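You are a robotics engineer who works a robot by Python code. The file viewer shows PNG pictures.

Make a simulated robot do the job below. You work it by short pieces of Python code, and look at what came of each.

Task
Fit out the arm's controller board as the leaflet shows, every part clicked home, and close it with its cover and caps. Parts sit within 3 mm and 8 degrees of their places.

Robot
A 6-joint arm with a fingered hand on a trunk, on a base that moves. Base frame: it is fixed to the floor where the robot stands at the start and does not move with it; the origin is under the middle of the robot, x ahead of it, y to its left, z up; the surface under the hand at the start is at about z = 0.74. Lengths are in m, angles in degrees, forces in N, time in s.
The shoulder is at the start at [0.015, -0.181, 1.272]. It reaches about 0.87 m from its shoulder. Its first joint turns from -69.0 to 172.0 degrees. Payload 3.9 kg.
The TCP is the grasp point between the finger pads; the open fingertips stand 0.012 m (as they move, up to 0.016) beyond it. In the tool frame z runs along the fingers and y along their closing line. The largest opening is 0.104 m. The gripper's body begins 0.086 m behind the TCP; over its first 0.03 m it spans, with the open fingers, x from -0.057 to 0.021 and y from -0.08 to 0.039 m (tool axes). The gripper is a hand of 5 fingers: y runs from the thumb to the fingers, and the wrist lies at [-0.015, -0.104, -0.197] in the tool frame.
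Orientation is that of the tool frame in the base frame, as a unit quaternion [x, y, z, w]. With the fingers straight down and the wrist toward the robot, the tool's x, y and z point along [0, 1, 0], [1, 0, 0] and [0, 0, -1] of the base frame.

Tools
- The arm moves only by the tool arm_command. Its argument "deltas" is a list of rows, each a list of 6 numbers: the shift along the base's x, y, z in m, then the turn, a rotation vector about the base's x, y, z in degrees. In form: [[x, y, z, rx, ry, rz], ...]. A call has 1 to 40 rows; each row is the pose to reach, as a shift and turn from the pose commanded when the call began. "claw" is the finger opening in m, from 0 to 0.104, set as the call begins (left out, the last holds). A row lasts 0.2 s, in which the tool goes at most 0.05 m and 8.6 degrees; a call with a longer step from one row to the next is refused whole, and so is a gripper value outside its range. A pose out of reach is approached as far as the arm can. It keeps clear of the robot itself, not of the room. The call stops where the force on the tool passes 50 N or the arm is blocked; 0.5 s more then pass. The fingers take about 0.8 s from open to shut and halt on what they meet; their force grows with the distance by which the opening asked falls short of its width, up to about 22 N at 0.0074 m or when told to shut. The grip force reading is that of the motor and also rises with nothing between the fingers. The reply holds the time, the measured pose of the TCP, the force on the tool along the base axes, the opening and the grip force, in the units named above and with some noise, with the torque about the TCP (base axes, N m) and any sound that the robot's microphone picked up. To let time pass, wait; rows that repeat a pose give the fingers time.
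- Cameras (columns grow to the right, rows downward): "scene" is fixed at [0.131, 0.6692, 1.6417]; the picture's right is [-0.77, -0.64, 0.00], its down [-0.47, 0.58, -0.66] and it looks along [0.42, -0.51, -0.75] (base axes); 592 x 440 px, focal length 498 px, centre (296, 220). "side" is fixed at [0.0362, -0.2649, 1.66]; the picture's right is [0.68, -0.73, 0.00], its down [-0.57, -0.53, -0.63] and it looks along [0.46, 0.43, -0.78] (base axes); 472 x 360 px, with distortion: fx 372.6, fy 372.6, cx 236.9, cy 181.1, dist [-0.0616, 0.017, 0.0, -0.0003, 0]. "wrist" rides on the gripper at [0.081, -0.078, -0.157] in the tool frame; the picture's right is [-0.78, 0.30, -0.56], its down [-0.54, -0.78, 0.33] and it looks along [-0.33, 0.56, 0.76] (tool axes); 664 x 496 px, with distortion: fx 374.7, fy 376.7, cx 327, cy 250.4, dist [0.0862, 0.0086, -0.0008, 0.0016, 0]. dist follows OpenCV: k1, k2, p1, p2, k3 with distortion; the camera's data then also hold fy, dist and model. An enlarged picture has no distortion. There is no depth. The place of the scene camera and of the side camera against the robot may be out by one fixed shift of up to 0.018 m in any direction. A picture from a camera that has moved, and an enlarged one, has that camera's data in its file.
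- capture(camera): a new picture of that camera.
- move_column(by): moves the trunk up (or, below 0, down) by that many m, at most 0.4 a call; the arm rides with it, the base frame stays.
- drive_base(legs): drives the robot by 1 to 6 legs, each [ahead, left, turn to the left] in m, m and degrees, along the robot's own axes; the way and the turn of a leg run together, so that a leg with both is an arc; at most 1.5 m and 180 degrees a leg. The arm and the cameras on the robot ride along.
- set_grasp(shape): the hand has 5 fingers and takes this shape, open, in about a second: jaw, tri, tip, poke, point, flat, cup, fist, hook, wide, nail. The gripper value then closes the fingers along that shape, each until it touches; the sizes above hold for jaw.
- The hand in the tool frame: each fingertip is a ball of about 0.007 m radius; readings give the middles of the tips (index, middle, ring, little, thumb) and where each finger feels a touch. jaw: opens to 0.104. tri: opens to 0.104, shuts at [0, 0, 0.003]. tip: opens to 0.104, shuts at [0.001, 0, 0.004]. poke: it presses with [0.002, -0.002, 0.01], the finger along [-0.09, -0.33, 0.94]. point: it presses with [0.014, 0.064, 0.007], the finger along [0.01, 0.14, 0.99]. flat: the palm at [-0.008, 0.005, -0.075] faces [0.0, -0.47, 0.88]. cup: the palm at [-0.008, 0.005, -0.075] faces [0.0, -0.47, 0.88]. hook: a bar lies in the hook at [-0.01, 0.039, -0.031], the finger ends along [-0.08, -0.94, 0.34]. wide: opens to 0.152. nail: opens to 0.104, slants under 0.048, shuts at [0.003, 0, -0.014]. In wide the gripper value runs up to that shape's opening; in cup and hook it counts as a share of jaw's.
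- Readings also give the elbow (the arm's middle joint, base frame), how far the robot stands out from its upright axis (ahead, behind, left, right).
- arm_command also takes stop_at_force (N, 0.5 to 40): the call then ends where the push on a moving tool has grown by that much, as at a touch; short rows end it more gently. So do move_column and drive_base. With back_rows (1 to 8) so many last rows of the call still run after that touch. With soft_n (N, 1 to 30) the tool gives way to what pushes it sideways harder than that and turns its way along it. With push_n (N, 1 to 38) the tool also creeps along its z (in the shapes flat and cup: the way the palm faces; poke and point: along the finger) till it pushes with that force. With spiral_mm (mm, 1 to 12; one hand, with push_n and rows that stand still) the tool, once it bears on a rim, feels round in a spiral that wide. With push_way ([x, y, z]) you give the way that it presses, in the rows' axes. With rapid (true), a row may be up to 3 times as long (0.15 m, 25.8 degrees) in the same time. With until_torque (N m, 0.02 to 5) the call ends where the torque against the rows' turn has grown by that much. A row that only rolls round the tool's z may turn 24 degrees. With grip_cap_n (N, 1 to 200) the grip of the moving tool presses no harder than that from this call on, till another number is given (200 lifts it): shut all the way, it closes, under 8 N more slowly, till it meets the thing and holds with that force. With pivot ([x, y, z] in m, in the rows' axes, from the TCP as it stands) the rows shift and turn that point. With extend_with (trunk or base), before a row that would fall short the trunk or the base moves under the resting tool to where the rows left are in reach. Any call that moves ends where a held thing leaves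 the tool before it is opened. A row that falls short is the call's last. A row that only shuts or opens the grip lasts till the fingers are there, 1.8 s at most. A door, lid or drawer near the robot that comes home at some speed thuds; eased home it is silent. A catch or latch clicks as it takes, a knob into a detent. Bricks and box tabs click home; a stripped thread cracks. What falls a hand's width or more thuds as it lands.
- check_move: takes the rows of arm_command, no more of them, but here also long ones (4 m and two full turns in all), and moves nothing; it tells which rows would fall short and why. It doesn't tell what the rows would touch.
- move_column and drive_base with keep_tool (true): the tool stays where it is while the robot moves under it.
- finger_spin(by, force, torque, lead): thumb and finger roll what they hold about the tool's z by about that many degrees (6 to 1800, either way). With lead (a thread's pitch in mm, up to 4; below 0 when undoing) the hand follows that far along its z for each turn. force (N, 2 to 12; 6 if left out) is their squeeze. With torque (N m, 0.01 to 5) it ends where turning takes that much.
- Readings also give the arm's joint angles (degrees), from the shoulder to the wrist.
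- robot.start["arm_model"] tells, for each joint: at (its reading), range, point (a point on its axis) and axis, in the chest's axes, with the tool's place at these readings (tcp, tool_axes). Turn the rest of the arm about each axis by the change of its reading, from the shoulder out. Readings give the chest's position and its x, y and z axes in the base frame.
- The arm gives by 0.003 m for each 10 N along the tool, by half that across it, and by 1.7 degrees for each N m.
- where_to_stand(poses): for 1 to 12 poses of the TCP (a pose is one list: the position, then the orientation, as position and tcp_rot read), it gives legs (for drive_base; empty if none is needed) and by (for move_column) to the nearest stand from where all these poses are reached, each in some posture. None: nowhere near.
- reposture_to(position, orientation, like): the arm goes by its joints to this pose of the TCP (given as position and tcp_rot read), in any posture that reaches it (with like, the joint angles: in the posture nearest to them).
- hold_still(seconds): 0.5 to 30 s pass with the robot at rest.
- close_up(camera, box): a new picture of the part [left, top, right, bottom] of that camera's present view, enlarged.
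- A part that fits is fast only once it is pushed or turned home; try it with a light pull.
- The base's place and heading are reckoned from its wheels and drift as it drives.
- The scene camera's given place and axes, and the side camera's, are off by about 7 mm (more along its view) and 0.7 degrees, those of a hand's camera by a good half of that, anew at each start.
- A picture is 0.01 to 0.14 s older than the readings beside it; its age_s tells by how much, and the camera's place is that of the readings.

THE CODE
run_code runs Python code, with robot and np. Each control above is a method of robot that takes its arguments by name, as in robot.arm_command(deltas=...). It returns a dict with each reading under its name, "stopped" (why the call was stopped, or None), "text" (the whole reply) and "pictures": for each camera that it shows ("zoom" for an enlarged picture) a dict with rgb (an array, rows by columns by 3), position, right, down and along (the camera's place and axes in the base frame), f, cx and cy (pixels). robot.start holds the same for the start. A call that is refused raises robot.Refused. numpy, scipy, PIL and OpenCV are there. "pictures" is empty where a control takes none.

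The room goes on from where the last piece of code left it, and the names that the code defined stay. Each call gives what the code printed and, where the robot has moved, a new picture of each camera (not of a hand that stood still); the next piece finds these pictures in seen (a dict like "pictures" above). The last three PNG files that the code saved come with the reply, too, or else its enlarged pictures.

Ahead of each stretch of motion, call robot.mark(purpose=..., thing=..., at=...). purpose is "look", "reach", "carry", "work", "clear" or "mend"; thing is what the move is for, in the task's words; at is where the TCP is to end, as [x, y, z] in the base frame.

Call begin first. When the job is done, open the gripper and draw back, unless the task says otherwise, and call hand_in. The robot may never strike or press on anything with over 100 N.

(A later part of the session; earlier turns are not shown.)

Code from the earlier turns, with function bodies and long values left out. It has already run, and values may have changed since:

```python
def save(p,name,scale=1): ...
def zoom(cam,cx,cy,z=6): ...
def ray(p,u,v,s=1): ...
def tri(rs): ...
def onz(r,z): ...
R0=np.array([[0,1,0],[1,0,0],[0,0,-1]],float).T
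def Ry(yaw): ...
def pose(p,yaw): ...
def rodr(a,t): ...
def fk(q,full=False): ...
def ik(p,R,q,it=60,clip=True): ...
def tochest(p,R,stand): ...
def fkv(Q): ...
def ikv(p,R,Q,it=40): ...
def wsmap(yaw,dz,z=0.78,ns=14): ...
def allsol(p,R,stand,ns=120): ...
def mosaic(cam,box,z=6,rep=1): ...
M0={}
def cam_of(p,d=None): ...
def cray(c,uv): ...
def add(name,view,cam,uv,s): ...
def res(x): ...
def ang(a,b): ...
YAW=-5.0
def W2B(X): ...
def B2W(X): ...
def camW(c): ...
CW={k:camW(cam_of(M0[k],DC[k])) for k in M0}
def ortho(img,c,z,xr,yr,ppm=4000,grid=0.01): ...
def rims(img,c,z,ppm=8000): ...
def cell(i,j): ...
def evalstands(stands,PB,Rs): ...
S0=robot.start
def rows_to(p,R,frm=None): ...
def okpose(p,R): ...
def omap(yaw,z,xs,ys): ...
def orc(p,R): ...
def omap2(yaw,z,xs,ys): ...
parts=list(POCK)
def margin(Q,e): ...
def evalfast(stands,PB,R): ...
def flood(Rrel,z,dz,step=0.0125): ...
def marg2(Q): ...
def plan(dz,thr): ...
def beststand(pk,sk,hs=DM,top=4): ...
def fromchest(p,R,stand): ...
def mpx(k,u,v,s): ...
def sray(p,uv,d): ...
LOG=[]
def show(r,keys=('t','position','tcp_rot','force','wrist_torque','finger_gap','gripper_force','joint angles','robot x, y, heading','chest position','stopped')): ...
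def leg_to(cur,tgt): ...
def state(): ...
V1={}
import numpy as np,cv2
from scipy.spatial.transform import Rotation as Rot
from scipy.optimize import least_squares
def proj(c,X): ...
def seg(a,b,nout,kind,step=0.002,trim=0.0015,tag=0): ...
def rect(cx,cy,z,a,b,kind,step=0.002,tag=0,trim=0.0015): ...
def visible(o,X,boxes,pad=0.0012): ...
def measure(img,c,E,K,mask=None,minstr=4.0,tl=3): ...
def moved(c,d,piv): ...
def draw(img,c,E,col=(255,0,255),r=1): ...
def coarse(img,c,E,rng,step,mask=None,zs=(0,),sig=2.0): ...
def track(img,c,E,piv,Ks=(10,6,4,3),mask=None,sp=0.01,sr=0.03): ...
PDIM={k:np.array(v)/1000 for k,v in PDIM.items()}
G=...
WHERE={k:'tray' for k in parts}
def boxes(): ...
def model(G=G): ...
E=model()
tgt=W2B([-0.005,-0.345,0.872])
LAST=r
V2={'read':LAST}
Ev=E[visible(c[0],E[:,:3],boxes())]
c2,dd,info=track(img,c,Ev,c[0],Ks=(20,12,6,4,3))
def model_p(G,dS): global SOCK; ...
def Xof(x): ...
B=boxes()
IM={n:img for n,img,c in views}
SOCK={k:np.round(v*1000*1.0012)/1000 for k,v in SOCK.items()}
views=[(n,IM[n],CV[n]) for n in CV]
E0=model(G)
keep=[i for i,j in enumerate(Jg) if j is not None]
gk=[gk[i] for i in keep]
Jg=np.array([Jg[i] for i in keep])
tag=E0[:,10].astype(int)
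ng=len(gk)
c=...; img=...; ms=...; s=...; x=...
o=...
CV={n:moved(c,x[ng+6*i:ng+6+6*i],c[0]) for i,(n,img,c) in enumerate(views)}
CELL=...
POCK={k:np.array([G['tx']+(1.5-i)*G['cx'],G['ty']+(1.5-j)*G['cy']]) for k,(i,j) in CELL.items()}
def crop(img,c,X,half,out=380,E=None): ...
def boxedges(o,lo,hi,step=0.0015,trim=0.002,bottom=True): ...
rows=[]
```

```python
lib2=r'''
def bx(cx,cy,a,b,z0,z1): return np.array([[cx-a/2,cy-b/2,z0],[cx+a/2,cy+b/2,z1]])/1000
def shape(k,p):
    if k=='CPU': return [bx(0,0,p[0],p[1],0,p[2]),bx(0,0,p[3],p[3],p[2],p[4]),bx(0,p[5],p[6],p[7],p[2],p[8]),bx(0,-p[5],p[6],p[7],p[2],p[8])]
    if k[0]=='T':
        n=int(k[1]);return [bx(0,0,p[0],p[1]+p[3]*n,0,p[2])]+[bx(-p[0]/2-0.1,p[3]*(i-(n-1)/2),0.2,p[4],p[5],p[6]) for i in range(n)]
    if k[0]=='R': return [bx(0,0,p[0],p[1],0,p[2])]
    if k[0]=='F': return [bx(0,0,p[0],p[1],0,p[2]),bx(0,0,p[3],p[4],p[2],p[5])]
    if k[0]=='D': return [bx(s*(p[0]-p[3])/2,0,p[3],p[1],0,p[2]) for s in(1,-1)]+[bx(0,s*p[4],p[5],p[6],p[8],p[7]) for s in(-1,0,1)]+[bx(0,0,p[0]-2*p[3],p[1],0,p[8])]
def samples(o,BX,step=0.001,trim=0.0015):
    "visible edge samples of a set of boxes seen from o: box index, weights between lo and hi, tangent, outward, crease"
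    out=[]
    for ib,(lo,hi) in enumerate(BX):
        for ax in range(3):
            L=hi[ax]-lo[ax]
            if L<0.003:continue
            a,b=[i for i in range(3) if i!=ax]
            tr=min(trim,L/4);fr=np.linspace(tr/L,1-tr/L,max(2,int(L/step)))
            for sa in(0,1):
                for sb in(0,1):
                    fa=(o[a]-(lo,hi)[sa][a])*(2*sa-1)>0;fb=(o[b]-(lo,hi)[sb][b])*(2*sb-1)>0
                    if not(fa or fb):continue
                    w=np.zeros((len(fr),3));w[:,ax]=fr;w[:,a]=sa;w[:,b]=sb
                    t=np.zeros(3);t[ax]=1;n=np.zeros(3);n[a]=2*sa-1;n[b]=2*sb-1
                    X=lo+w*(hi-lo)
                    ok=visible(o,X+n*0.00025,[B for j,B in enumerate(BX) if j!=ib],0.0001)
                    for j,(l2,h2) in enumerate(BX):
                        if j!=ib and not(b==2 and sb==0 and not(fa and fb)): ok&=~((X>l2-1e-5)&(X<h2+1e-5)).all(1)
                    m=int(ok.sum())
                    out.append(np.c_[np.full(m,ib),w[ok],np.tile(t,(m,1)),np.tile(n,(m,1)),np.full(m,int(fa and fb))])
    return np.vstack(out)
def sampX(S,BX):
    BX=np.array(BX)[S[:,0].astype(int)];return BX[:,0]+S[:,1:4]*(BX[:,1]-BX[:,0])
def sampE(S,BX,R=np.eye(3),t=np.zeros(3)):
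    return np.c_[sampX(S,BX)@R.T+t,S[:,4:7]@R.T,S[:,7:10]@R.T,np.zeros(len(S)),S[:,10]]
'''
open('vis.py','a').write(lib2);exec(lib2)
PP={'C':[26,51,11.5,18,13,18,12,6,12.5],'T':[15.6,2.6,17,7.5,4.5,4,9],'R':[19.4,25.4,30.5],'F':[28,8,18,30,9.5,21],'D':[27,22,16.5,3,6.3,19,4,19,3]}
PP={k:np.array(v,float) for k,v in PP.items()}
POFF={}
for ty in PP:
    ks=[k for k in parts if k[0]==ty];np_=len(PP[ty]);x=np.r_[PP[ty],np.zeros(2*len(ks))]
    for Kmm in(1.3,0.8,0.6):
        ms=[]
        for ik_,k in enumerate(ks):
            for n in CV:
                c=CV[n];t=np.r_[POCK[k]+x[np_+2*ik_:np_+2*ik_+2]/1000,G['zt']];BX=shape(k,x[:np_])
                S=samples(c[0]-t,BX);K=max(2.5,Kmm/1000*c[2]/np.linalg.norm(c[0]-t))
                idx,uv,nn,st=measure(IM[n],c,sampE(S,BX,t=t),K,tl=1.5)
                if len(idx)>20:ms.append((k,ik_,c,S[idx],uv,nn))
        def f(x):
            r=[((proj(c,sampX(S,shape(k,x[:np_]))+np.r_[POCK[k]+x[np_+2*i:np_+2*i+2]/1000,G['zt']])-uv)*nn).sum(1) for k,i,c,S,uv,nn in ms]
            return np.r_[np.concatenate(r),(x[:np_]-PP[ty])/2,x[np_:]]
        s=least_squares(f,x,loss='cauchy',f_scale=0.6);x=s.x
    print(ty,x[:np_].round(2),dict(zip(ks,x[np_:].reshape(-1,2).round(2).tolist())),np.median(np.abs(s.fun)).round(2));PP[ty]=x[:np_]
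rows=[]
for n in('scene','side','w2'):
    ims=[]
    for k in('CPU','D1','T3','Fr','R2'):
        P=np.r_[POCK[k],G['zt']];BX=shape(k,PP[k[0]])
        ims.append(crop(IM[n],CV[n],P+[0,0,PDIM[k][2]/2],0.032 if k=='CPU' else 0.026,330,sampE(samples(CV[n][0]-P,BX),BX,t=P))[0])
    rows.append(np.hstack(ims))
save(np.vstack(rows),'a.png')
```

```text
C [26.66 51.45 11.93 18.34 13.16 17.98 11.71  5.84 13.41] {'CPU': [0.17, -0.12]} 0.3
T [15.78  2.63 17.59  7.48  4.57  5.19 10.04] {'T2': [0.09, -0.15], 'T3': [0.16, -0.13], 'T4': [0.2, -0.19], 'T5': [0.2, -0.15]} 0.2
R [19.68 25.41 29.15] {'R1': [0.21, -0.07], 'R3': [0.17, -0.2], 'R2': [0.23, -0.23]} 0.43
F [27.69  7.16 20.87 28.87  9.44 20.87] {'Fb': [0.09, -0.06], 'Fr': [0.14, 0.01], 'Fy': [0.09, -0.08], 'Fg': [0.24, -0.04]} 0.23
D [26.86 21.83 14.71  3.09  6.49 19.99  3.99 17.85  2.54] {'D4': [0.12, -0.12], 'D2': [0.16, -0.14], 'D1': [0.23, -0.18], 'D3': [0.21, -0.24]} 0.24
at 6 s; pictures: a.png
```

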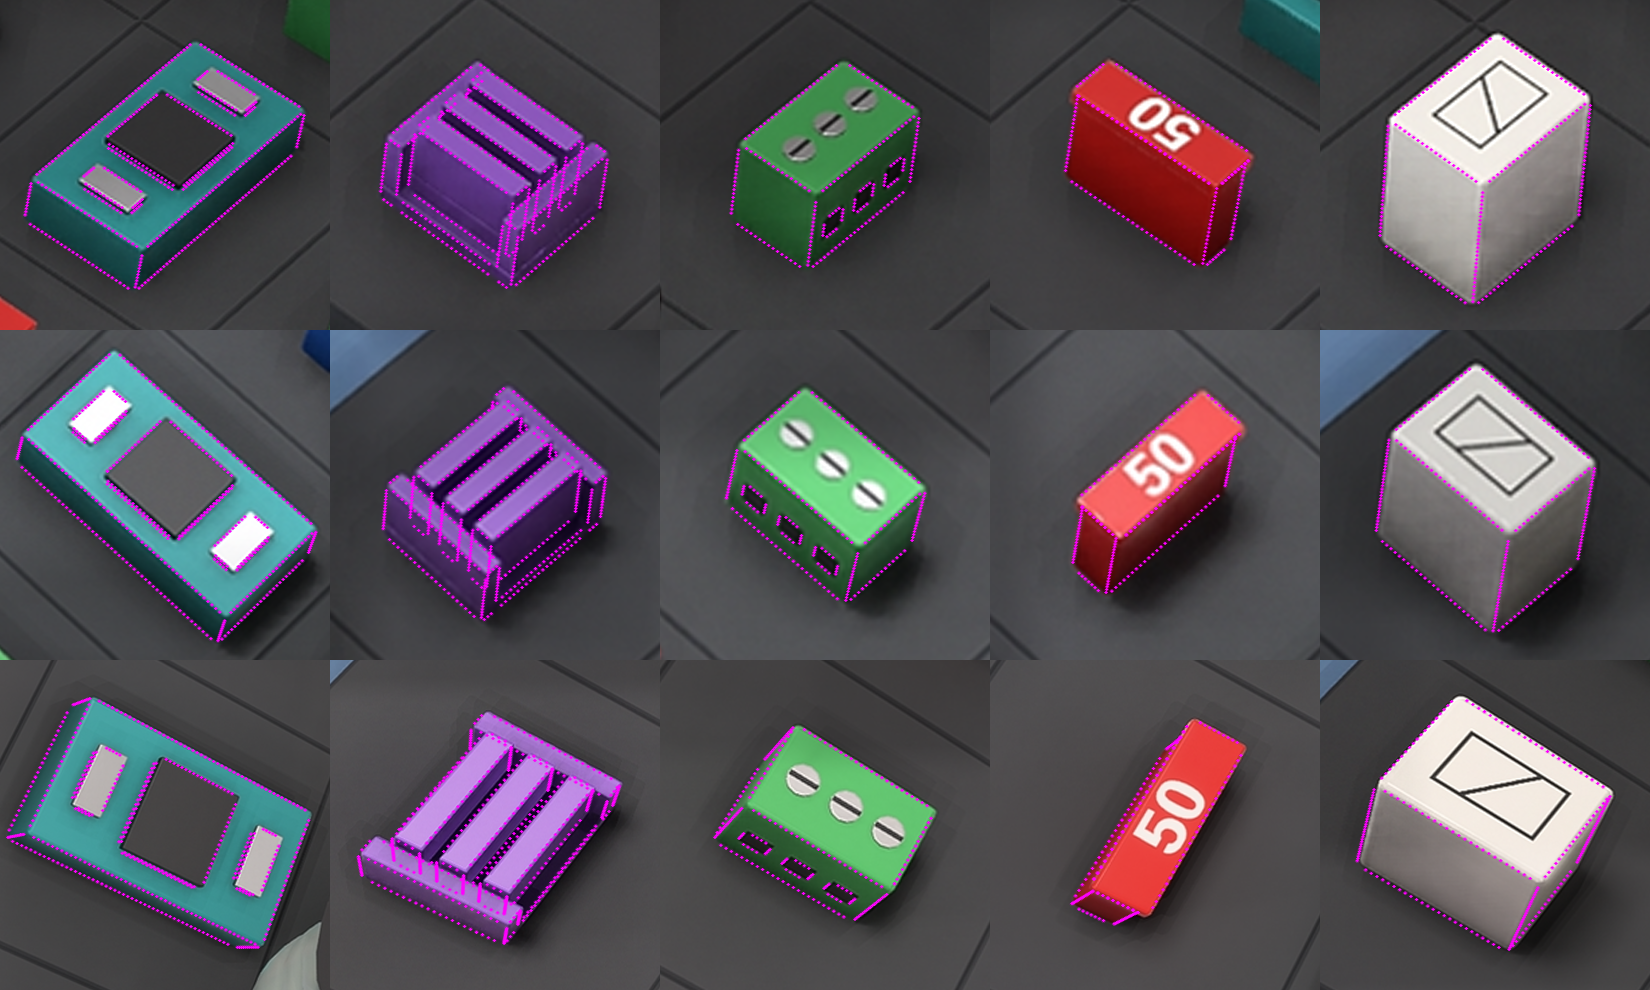

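```python
POCK={k:v+[0.00015,-0.00013] for k,v in POCK.items()}
PP['F']=np.array([27.8,7.2,18,29,9.4,20.9]);PP['R']=np.array([19.7,25.5,29.5])
PDIM={k:np.array([*(np.array(shape(k,PP[k[0]]))[:,1].max(0)*[2,2,1])]) for k in parts}
def fixedcam(p,cam):
    c=CV[cam];return (c[0],c[1],p['f'],p['cx'],p['cy'])
def tool_of(r): return np.array(r['position']),Rot.from_quat(r['tcp_rot']).as_matrix()
# nominal camera in the tool frame
TC=[]
for p,r in((S0['pictures']['wrist'],S0),(V1['wrist'],V1['read']),(V2['wrist'],V2['read'])):
    o,R=cam_of(p)[:2];tp,tR=tool_of(r);TC.append((tR.T@(o-tp),tR.T@R));print(TC[-1][0],np.degrees(Rot.from_matrix(TC[-1][1]).as_rotvec()))
tc0=np.mean([t for t,_ in TC],0);Rc0=Rot.from_matrix([R for _,R in TC]).mean().as_matrix()
for n,p in(('w0',M0['wrist']),('w1',V1['wrist']),('w2',V2['wrist'])):
    cn=camW(cam_of(p));c=CV[n];print(n,'shift',(c[0]-cn[0])*1000,'rot(W)',np.degrees(Rot.from_matrix(c[1]@cn[1].T).as_rotvec()))
V2['tipI']=zoom('wrist',365,222,6);V2['tipT']=zoom('wrist',300,428,6)
ims=[]
ft=np.array(LAST['fingertips']);c=CV['w2'];Rt=c[1]@Rc0.T;pt=c[0]-Rt@tc0
def ball(c,X,r,n=60):
    d=X-c[0];d/=np.linalg.norm(d);a=np.cross(d,[0,0,1.]);a/=np.linalg.norm(a);b=np.cross(d,a);t=np.linspace(0,2*np.pi,n,endpoint=False)[:,None]
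    N=np.cos(t)*a+np.sin(t)*b;return np.c_[X+r*N,-np.sin(t)*a+np.cos(t)*b,N,np.zeros(n),np.zeros(n)]
for i,key in((0,'tipI'),(4,'tipT')):
    X=pt+Rt@ft[i];p=V2[key];cc=(c[0],c[1],p['f'],p['cx'],p['cy'])
    ims.append(crop(p['rgb'],cc,X,0.018,500,ball(cc,X,0.007))[0])
    cc=fixedcam(V2['scene'],'scene');ims.append(crop(V2['scene']['rgb'],cc,X,0.018,500,ball(cc,X,0.007))[0])
save(np.vstack([np.hstack(ims[:2]),np.hstack(ims[2:])]),'a.png')
```

```text
[ 0.081  -0.0775 -0.1574] [-38.6141  38.4559 143.5845]
[ 0.0804 -0.08   -0.1568] [-38.5757  38.7234 143.4282]
[ 0.0808 -0.0806 -0.1572] [-38.6338  38.5844 143.575 ]
w0 shift [-2.3358  1.7232  0.329 ] rot(W) [-0.1243 -0.0135 -0.4903]
w1 shift [1.4351 5.4864 2.1796] rot(W) [-0.1386  0.1032  0.0572]
w2 shift [3.3885 9.8796 2.1228] rot(W) [-0.1251  0.1371  0.0515]
at 6 s; pictures: a.png
```

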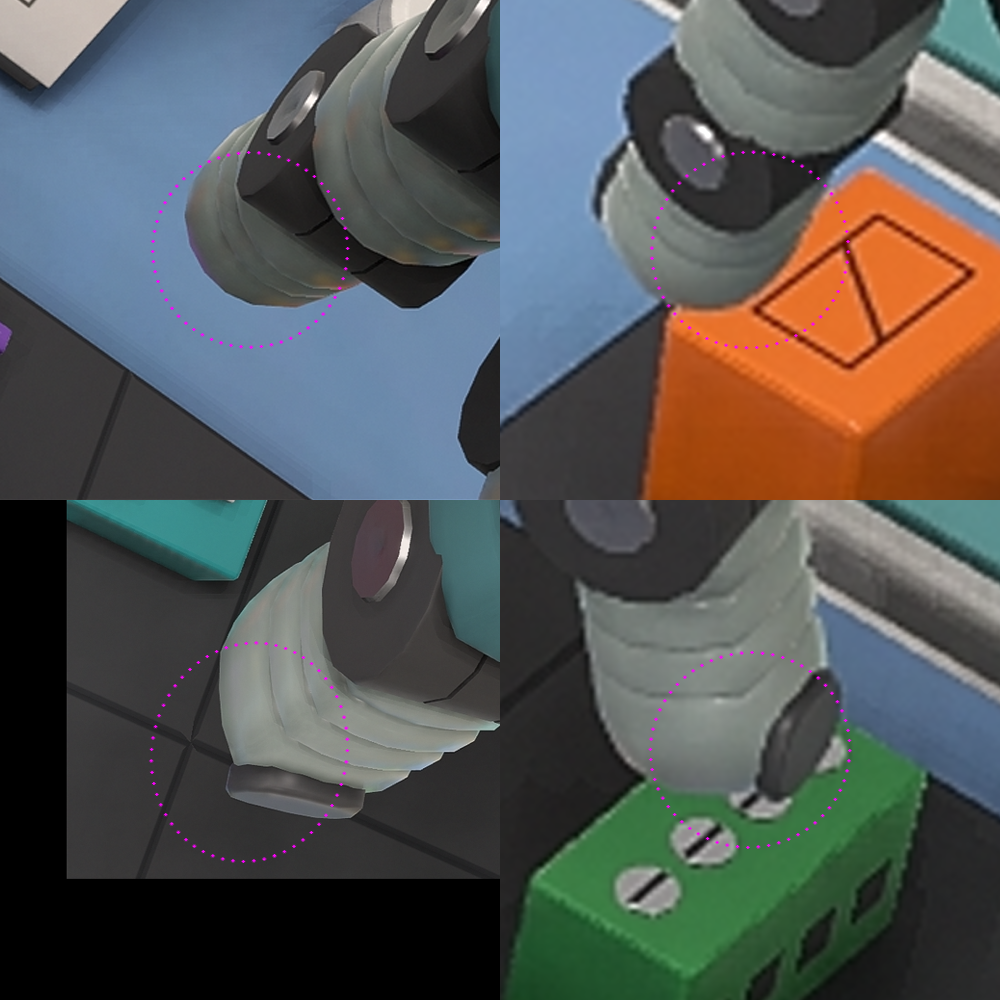

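```python
def cc_(i,which):
    X=pt+Rt@ft[i]
    if which=='w':
        p=V2['tipI' if i==0 else 'tipT'];cc=(c[0],c[1],p['f'],p['cx'],p['cy']);return crop(p['rgb'],cc,X,0.018,500)
    return crop(V2['scene']['rgb'],fixedcam(V2['scene'],'scene'),X,0.018,500)
tcN=np.array([0.081,-0.0778,-0.1573]);RcN=TC[0][1]
RtN=c[1]@RcN.T;ptN=c[0]-RtN@tcN
def intool(X): return (RtN.T@(X-ptN)*1000).round(1)
for nm,i,a,b in(('index cap',0,(270,222),(192,222)),('index disc',0,(296,106),(193,150)),('thumb nail',4,(295,292),(300,235)),('thumb disc',4,(383,50),(112,8)),('thumb cap',4,(318,195),(203,190))):
    X,e=tri([cray(cc_(i,'w')[1],a),cray(cc_(i,'s')[1],b)]);print(nm,intool(X),np.round(e,5))
print(ft*1000, np.array(V1['read']['fingertips'])*1000)
# TCP implied by the picture's camera pose
o,R=cam_of(V2['wrist'])[:2];print(o-R@RcN.T@tcN,LAST['position'],tgt)
```

```text
index cap [-3.4 66.6  6. ] [0.0002 0.0002]
index disc [  6.9  60.5 -11.7] [0. 0.]
thumb nail [ -4.1 -60.1   3.1] [0.0001 0.0001]
thumb disc [  6.9 -47.2 -18.5] [0.0001 0.0001]
thumb cap [ -2.2 -53.4   1.9] [0.0007 0.0007]
[[ -0.4  58.1   1.8]
 [ -8.6  -2.8 -46.8]
 [-25.8  -6.8 -54.6]
 [-35.9  -8.8 -61.6]
 [  1.  -60.3   1.8]] [[ -0.5  58.2   3.6]
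 [ -8.9  -3.2 -45.6]
 [-25.3  -6.5 -50.4]
 [-37.1  -8.2 -55.9]
 [ -0.4 -58.6   2.1]]
[ 0.4875 -0.0845  0.8693] [0.49, -0.0845, 0.8693] [ 0.4884 -0.084   0.872 ]
at 6 s; pictures: none, as the robot has not moved
```

```python
from scipy.interpolate import CubicSpline
PIN=np.array([-0.0028,0.0062,0.0045])   # pinch centre (ball middles) in the camera-tied hand frame
RT0=R0.copy()                           # hand orientation wanted in W (yaw 0)
class S_: pass
ST=S_();ST.off=np.array([0.0034,0.0099,0.0021]);ST.rot=Rot.from_rotvec(np.radians([-0.125,0.137,0.05])).as_matrix();ST.dyaw=0.0
LOCS=[]
def part_edges(k,o,R,t):
    BX=shape(k,PP[k[0]]);return sampE(samples(R.T@(o-t),BX,step=0.0015),BX,R,t)
def full_model(o,skip=()):
    E=model(G);Es=[E[E[:,10]!=21]]
    for k in parts:
        if k in skip or WHERE[k] not in('tray','board'):continue
        t=np.r_[POCK[k],G['zt']] if WHERE[k]=='tray' else np.r_[SOCK[k],G['zr']]
        e=part_edges(k,o,np.eye(3),t);e=e[e[:,2]>t[2]+0.002][::2];e[:,10]=30;Es.append(e)
    E=np.vstack(Es);return E[visible(o,E[:,:3],boxes())]
def hand_of(c):
    R=c[1]@RcN.T;return c[0]-R@tcN+R@PIN,R
def handmask(c,shape_):
    m=np.zeros(shape_[:2],np.uint8)
    poly=np.array([(440,165),(664,200),(900,700),(480,700),(470,385),(395,420),(345,395),(350,345),(372,290),(385,235),(410,180)],float)
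    uv=(poly-[327,250.4])/374.7;uv/= (1+0.0862*(uv**2).sum(1,keepdims=True))
    cv2.fillPoly(m,[(uv*c[2]+[c[3],c[4]]).astype(np.int32)],1);return m>0
def localize(box=(0,90,420,496),big=False,skip=(),name=''):
    p=mosaic('wrist',list(box),z=3);cn=camW(cam_of(p));img=p['rgb']
    c=(cn[0]+ST.off,ST.rot@cn[1])+cn[2:]
    E=full_model(c[0],skip);mk=handmask(c,img.shape)
    d,s1,s2=coarse(img,c,E,0.014 if big else 0.005,0.001 if big else 0.0005,mk,zs=(-0.002,0,0.002))
    c=(c[0]+d,)+c[1:];E=full_model(c[0],skip)
    c,dd,info=track(img,c,E,hand_of(c)[0],Ks=(12,8,5,3,3),mask=mk)
    ST.off=c[0]-cn[0];ST.rot=c[1]@cn[1].T;ST.c=c;ST.cn=cn;ST.img=img;ST.E=E
    ST.p,ST.R=hand_of(c)
    LOCS.append(dict(name=name,c=c,cn=cn,base=LAST['robot x, y, heading'],q=LAST['joint angles']))
    print(f"loc {name}: pinch {(ST.p*1000).round(2)} tilt {np.degrees(Rot.from_matrix(ST.R@RT0.T).as_rotvec()).round(2)} off {(ST.off*1000).round(2)} rot {np.degrees(Rot.from_matrix(ST.rot).as_rotvec()).round(2)}",info)
    return c
def w2b_vec(v): return Rot.from_euler('z',YAW+ST.dyaw,degrees=True).apply(v)
def path_rows(pts,vmax=0.04,acc=0.014,rad=0.03,rot=None,vend=None):
    "pts: offsets in W from the present pose; corners are rounded; returns rows"
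    P=[np.zeros(3)]+[np.array(p,float) for p in pts];D=[P[0]]
    for i in range(1,len(P)-1):
        a,b,c=P[i-1],P[i],P[i+1];la,lc=np.linalg.norm(a-b),np.linalg.norm(c-b)
        ra=min(rad,la*(0.5 if i>1 else 0.7));rc=min(rad,lc*(0.5 if i<len(P)-2 else 0.7))
        s,e=b+(a-b)/max(la,1e-9)*ra,b+(c-b)/max(lc,1e-9)*rc
        D+=[(1-t)**2*s+2*t*(1-t)*b+t*t*e for t in np.linspace(0,1,12)]
    D=np.array(D+[P[-1]]);s=np.r_[0,np.cumsum(np.linalg.norm(np.diff(D,axis=0),axis=1)+1e-9)];L=s[-1]
    rv=np.zeros(3) if rot is None else np.array(rot,float)
    n=1
    while True:
        i=np.arange(n);v=np.minimum(np.minimum(acc*(i+0.6),acc*(n-i-0.4)),vmax)
        if v.sum()>=L and (v/v.sum()).max()*np.linalg.norm(rv)<8.2:break
        n+=1
    u=np.cumsum(v)/v.sum()
    X=np.stack([np.interp(u*L,s,D[:,j]) for j in range(3)],1)
    return [list(map(float,np.r_[w2b_vec(x),w2b_vec(rv*t)])) for x,t in zip(X,u)]
def go(rows,check=True,**kw):
    global LAST
    if check:
        t=robot.check_move(deltas=rows)['text']
        if 'every row is in reach' not in t: raise RuntimeError(t)
    r=robot.arm_command(deltas=rows,**kw);LAST=r;LOG.append(r);show(r);return r
def at(pW): return list(map(float,W2B(np.array(pW)-ST.off)))
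ST.c=CV['w2'];ST.p,ST.R=hand_of(ST.c);print(ST.p,np.degrees(Rot.from_matrix(ST.R@RT0.T).as_rotvec()))
goal=np.r_[POCK['CPU'],G['zt']+0.033]
robot.mark(purpose='reach',thing='teal processor module',at=at(np.r_[POCK['CPU'],G['zt']+0.0085]))
r=go(path_rows([goal-ST.p]),claw=0.040);print(r['fingertips'])
localize(name='cpu hover');save(draw(ST.img,ST.c,ST.E),'a.png')
```

```text
[ 0.0034 -0.3388  0.8669] [-0.2669 -0.1276  0.269 ]
t: 8.7 | position: [0.4643, -0.0957, 0.7918] | tcp_rot: [0.737, 0.676, 0.001, -0.002] | force: [-1.0, 1.3, 1.4] | wrist_torque: [-0.03, -0.01, 0.01] | finger_gap: 0.0401 | gripper_force: 0.0 | joint angles: [-12.6, 48.6, 0.0, 92.2, 23.3, -47.7, 43.2] | robot x, y, heading: [-0.1152, 0.2321, 24.7] | chest position: [-0.1364, 0.2165, 1.2707] | stopped: None
    joints allow a turn about the tool's z of : [140.0, -100.0]
[[-0.0004, 0.0269, 0.0037], [-0.0086, -0.0028, -0.0468], [-0.0258, -0.0068, -0.0546], [-0.036, -0.0076, -0.0625], [-0.0001, -0.0287, 0.0031]]
loc cpu hover: pinch [ -19.95 -351.6   789.62] tilt [0.11 0.21 0.27] off [ 2.23 10.2   1.39] rot [-0.15  0.13  0.16] {'n': 1210, 'inl': 1041, 'med': 0.43, 'sd': array([0.04, 0.05, 0.07])}
at 9 s; pictures: scene, wrist, side, a.png
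```

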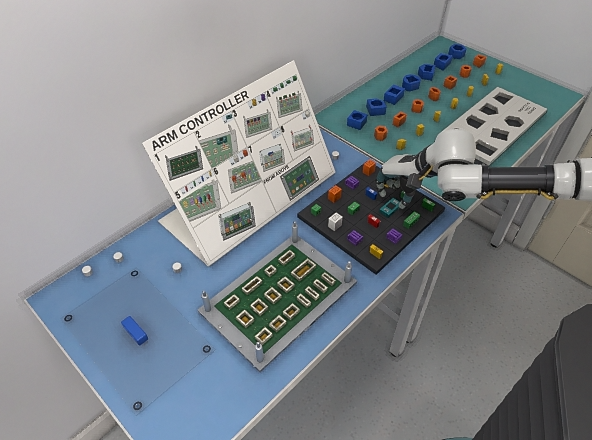

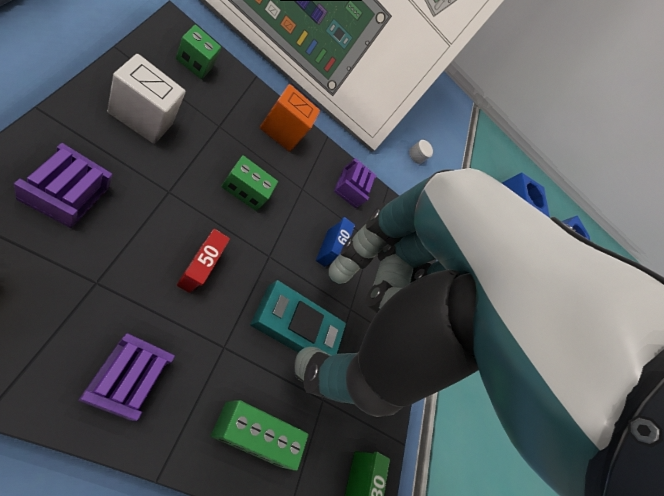

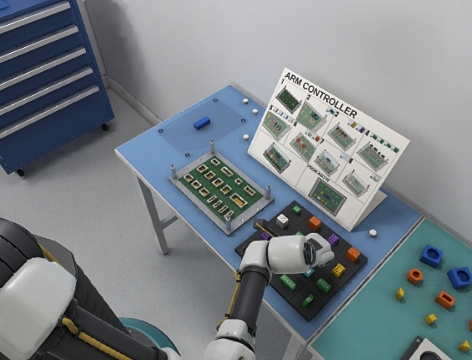

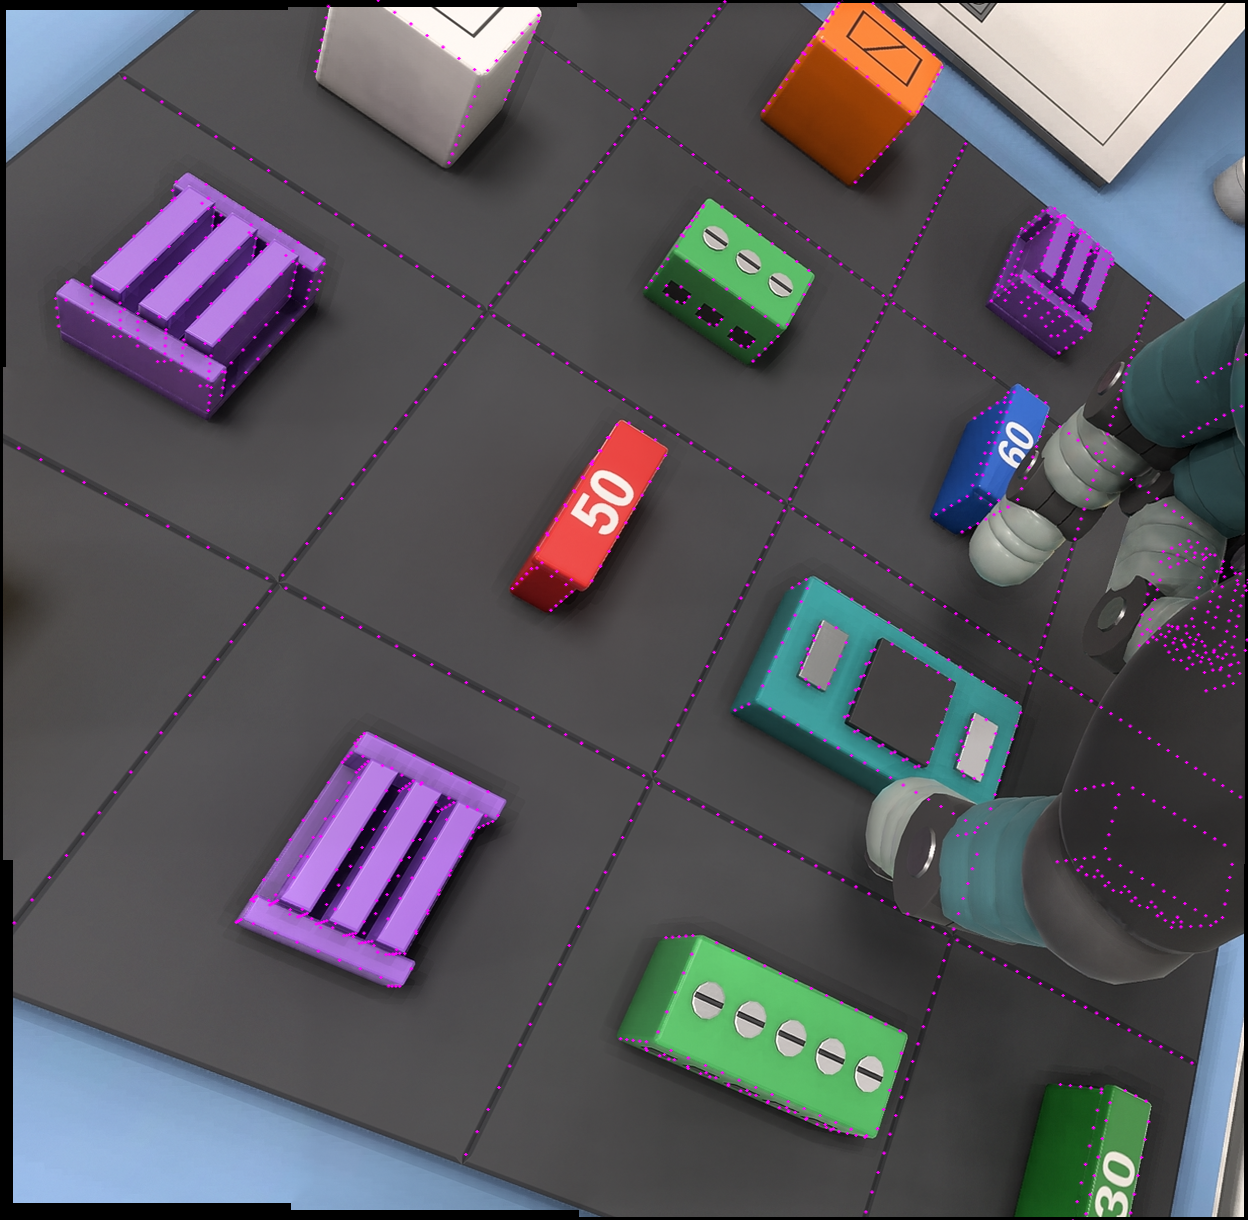

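```python
lib2=lib2.replace("X+n*0.00025,[B for j,B in enumerate(BX) if j!=ib],0.0001","X+n*0.0001,[B for j,B in enumerate(BX) if j!=ib],0.00002");exec(lib2)
def fz(cam,X,z=6):
    c=CV[cam];p=robot.start['pictures'][cam];Y=(np.array(X)-c[0])@c[1]
    x,y=Y[:2]/Y[2];k=1+(p['dist'][0]*(x*x+y*y) if 'dist' in p else 0)
    q=zoom(cam,p['cx']+p['f']*x*k,p['cy']+p['f']*y*k,z);return q['rgb'],fixedcam(q,cam)
def wz(X,z=4):
    c=ST.c;Y=(np.array(X)-c[0])@c[1];x,y=Y[:2]/Y[2];k=1+0.0862*(x*x+y*y)
    q=zoom('wrist',327+374.7*x*k,250.4+376.7*y*k,z);return q['rgb'],(c[0],c[1],q['f'],q['cx'],q['cy'])
ft=np.array(LAST['fingertips'])
def tipsW(ft): return [ST.p+ST.R@(ft[i]-[0,-0.0009,0.0035]) for i in(0,4)]
TW=tipsW(ft)
a=fz('scene',ST.p);b=wz(ST.p,3.2)
CR={}
for nm,(img,c) in(('s',a),('w',b)):
    CR[nm]=crop(img,c,ST.p,0.045,800,np.vstack([ball(c,X,0.007) for X in TW]))
save(np.hstack([CR['s'][0],CR['w'][0]]),'a.png')
```

```text
at 9 s; pictures: a.png
```

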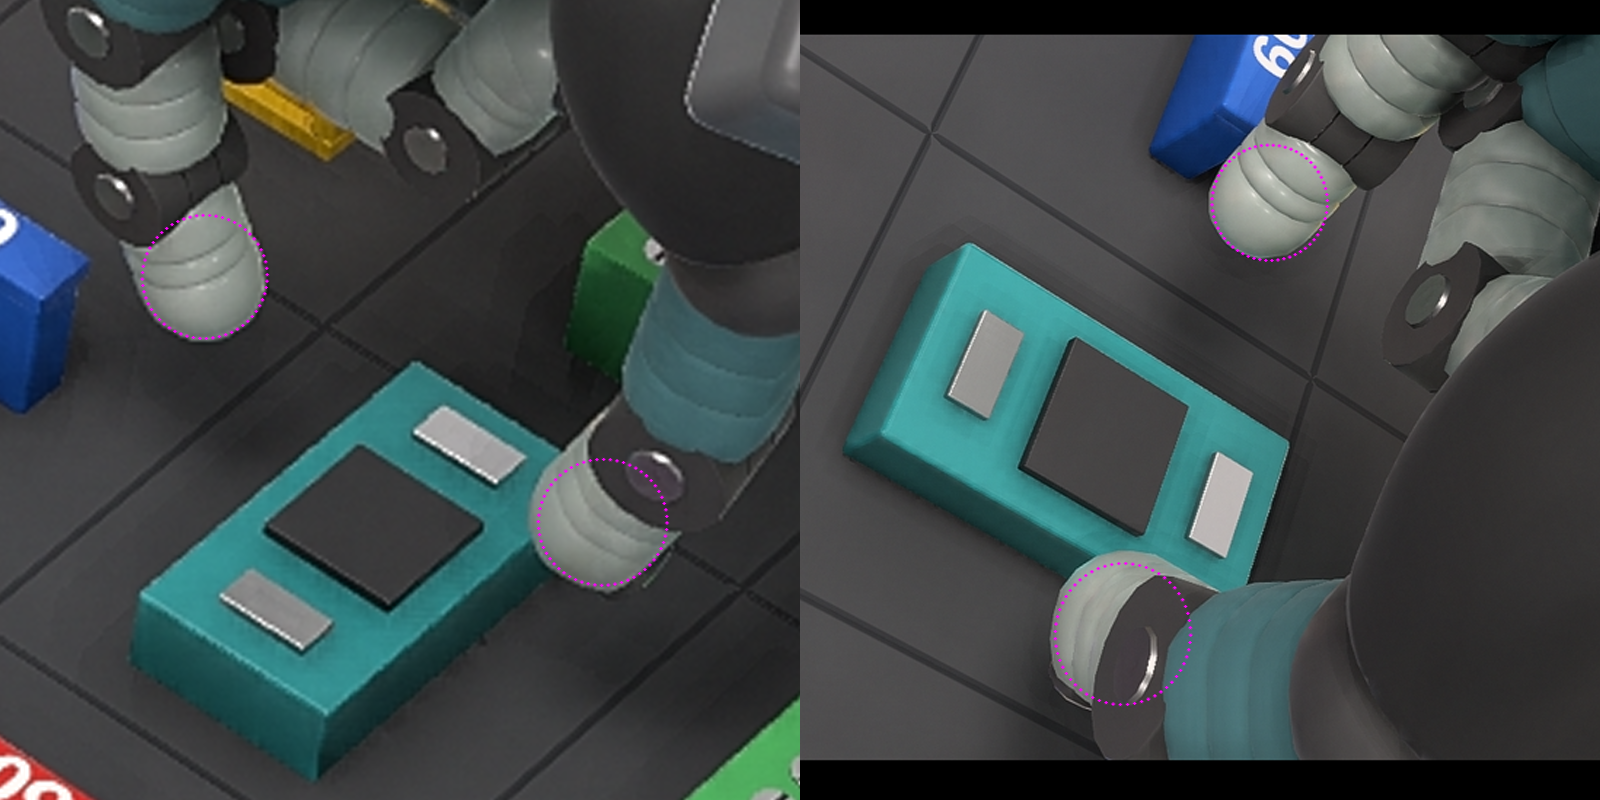

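```python
PIN=PIN+[0,0.00075,0];ST.p,ST.R=hand_of(ST.c)
def tipsW(ft): return [ST.p+ST.R@(np.array(ft[i])-[0,-0.00015,0.0035]) for i in(0,4)]
goal=np.r_[POCK['CPU'],G['zt']+0.0088];d=goal-ST.p;print(d)
rows=path_rows([[d[0],d[1],d[2]*0.3],d],vmax=0.005,acc=0.003)
r=go(rows,stop_at_force=5)
localize(name='cpu down')
```

```text
[-0.0006 -0.0005 -0.0258]
t: 10.4 | position: [0.463, -0.0961, 0.7682] | tcp_rot: [0.737, 0.676, 0.0, -0.002] | force: [1.2, 0.2, 0.2] | wrist_torque: [0.02, 0.02, -0.01] | finger_gap: 0.0401 | gripper_force: 0.0 | joint angles: [-10.4, 44.6, 0.0, 87.7, 21.7, -45.6, 39.6] | robot x, y, heading: [-0.1152, 0.2321, 24.7] | chest position: [-0.1365, 0.2166, 1.2707] | stopped: None
    joints allow a turn about the tool's z of : [130.0, -90.0]
loc cpu down: pinch [ -20.41 -352.52  765.12] tilt [-0.01  0.28  0.28] off [0.97 9.87 3.42] rot [-0.16  0.14  0.08] {'n': 1004, 'inl': 817, 'med': 0.42, 'sd': array([0.04, 0.02, 0.09])}
at 10 s; pictures: scene, wrist, side, 362_zoom.png, 363_zoom.png, 364_zoom.png
```

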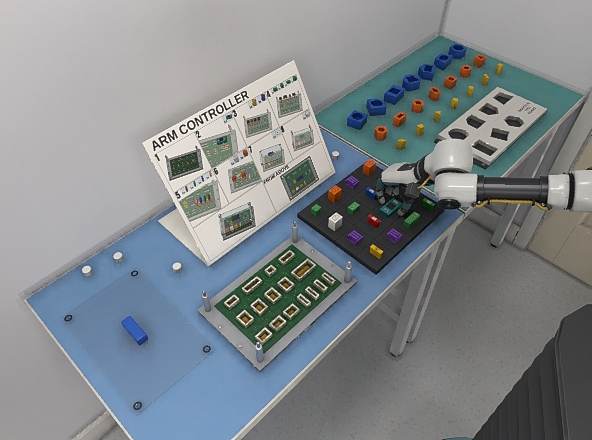

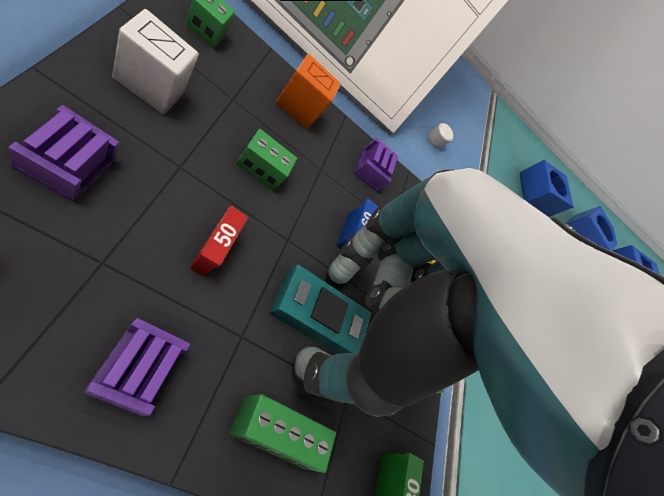

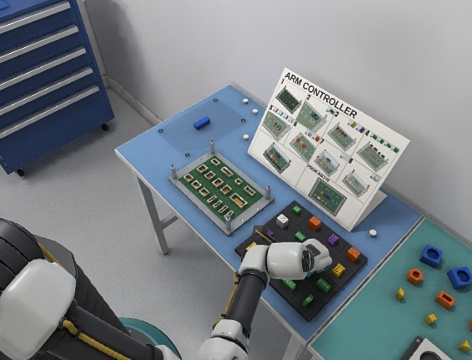

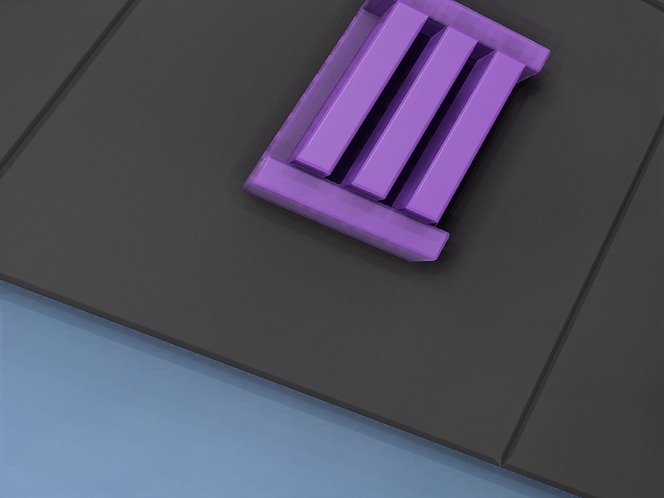

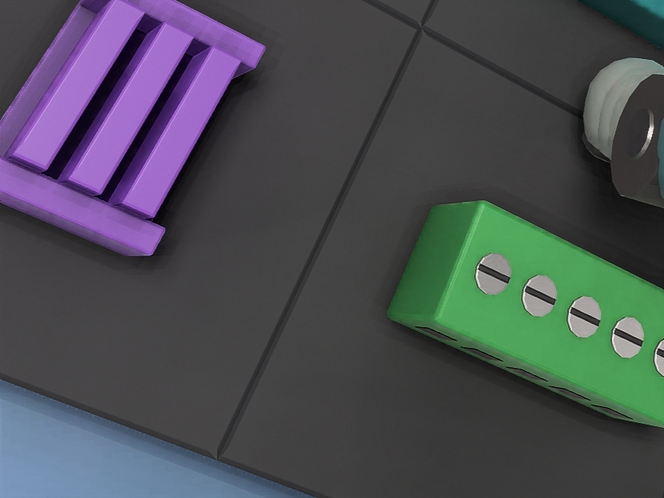

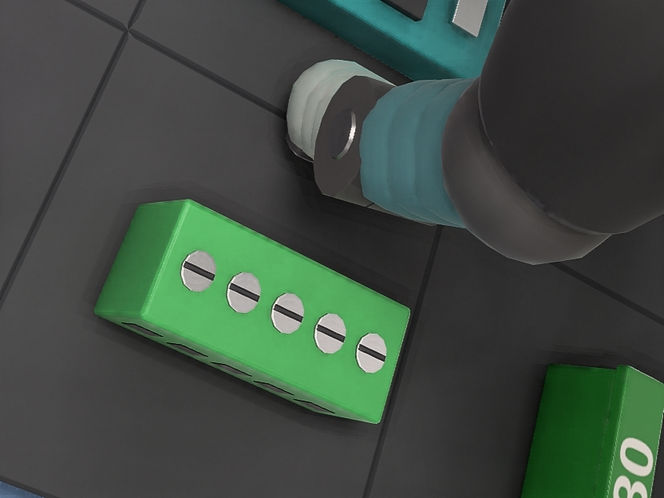

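```python
def row(d,rot=(0,0,0)): return list(map(float,np.r_[w2b_vec(np.array(d,float)),w2b_vec(np.array(rot,float))]))
d=goal-ST.p
r=go([row(d)],stop_at_force=5)
r=go([row([0,0,0])]*3,claw=0.015);print(r['text'])
localize(name='cpu gripped')
def pose_part(k,img,c,R,t,Ks=(8,5,3,3),mask=None,sp=0.003,sr=0.05):
    "fits the part's pose; camera fixed"
    cp=(R.T@(c[0]-t),R.T@c[1])+tuple(c[2:])
    E=part_edges(k,c[0],R,t);E[:,:3]=(E[:,:3]-t)@R;E[:,3:6]=E[:,3:6]@R;E[:,6:9]=E[:,6:9]@R
    c2,d,info=track(img,cp,E,np.array([0,0,PDIM[k][2]/2]),Ks=Ks,mask=mask,sp=sp,sr=sr)
    R2=c[1]@c2[1].T;t2=c[0]-R2@c2[0];return R2,t2,info
def fingermask(c,shape_,ft,grow=1.12):
    m=handmask(c,shape_).astype(np.uint8);p,R=hand_of(c);T=lambda v:p+R@(np.array(v)-[0,-0.00015,0.0035])
    i0,t0_=np.array(ft[0]),np.array(ft[4])
    chains=[[(i0,0.007),(i0+[0.001,0.011,-0.015],0.009),(np.array([0.004,i0[1]*0.5+0.032,-0.035]),0.010)],[(t0_,0.0088),(t0_+[0.001,-0.008,-0.018],0.011),(np.array([0.002,t0_[1]*0.4-0.025,-0.05]),0.013)]]
    for ch in chains:
        for (a,ra),(b,rb) in zip(ch,ch[1:]):
            for s in np.linspace(0,1,8):
                X=T(a+(b-a)*s);u,v=proj(c,X);cv2.circle(m,(int(u),int(v)),int(grow*(ra+(rb-ra)*s)*c[2]/((X-c[0])@c[1][:,2])),1,-1)
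    return m>0
k='CPU';img,c=wz(ST.p,3.2);mk=fingermask(c,img.shape,LAST['fingertips'])
R,t,info=pose_part(k,img,c,np.eye(3),np.r_[POCK[k],G['zt']],mask=mk)
print((t-np.r_[POCK[k],G['zt']])*1000,np.degrees(Rot.from_matrix(R).as_rotvec()),info)
o=img.copy();o[mk]=(o[mk]*0.7+[60,0,0]).astype(np.uint8)
save(draw(o,c,part_edges(k,c[0],R,t)),'a.png',1.5)
HELD=dict(k=k,R=ST.R.T@R,t=ST.R.T@(t-ST.p));print(HELD)
```

```text
t: 11.1 | position: [0.464, -0.0951, 0.7657] | tcp_rot: [0.737, 0.676, 0.001, -0.002] | force: [-0.4, -0.5, 1.0] | wrist_torque: [-0.01, -0.05, 0.03] | finger_gap: 0.0401 | gripper_force: 0.1 | joint angles: [-10.1, 44.2, 0.0, 87.3, 21.6, -45.5, 39.3] | robot x, y, heading: [-0.1152, 0.2321, 24.7] | chest position: [-0.1366, 0.2167, 1.2707] | stopped: None
    touch : [[0.0024, 0.0287, 0.0115], None, None, None, None]
    joints allow a turn about the tool's z of : [130.0, -90.0]
t: 12.7 | position: [0.4637, -0.0952, 0.7656] | tcp_rot: [0.737, 0.676, 0.001, -0.002] | force: [-0.1, 0.0, 1.5] | wrist_torque: [0.02, -0.03, 0.04] | finger_gap: 0.0215 | gripper_force: 19.2 | joint angles: [-10.1, 44.2, 0.0, 87.3, 21.5, -45.5, 39.3] | robot x, y, heading: [-0.1152, 0.2321, 24.7] | chest position: [-0.1367, 0.2167, 1.2707] | stopped: None
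    mean force : [0.32, -0.23, 1.57]
    touch : [[0.0007, 0.0141, 0.005], None, None, None, [0.0006, -0.0134, 0.003]]
    joints allow a turn about the tool's z of : [130.0, -90.0]
t: 12.7
position: [0.4637, -0.0952, 0.7656]
tcp_rot: [0.737, 0.676, 0.001, -0.002]
force: [-0.1, 0.0, 1.5]
mean force: [0.32, -0.23, 1.57]
wrist_torque: [0.02, -0.03, 0.04]
finger_gap: 0.0215
gripper_force: 19.2
shape: tip
fingertips: [[0.0009, 0.0185, 0.0034], [-0.0092, -0.0029, -0.0566], [-0.0248, -0.0064, -0.0636], [-0.0364, -0.0074, -0.0683], [0.0002, -0.0179, 0.0038]]
touch: [[0.0007, 0.0141, 0.005], -, -, -, [0.0006, -0.0134, 0.003]]
joint angles: [-10.1, 44.2, 0.0, 87.3, 21.5, -45.5, 39.3]
elbow: [0.0525, -0.1428, 1.0327]
joints allow a turn about the tool's z of: [130.0, -90.0]
trunk travel left (down, up): [-0.375, 0.082]
robot x, y, heading: [-0.1152, 0.2321, 24.7]
stands out: [0.434, 0.314, 0.29, 0.607]
chest position: [-0.1367, 0.2167, 1.2707]
chest axes: [[0.9076, 0.4193, -0.0191], [-0.4193, 0.9078, 0.0037], [0.0189, 0.0047, 0.9998]]
loc cpu gripped: pinch [ -20.12 -351.88  763.39] tilt [-0.02  0.22  0.28] off [2.47 9.85 1.59] rot [-0.25  0.18  0.12] {'n': 983, 'inl': 808, 'med': 0.42, 'sd': array([0.04, 0.02, 0.1 ])}
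[-0.3091  0.3084  0.7726] [-0.5907 -0.0652  0.7595] {'n': 155, 'inl': 115, 'med': 0.48, 'sd': array([0.4 , 0.28, 0.64])}
{'k': 'CPU', 'R': array([[ 0.0084,  0.9999,  0.01  ],
       [ 1.    , -0.0084, -0.0051],
       [-0.005 ,  0.0101, -0.9999]]), 't': array([0.0001, 0.    , 0.0076])}
at 13 s; pictures: scene, wrist, side, a.png
```

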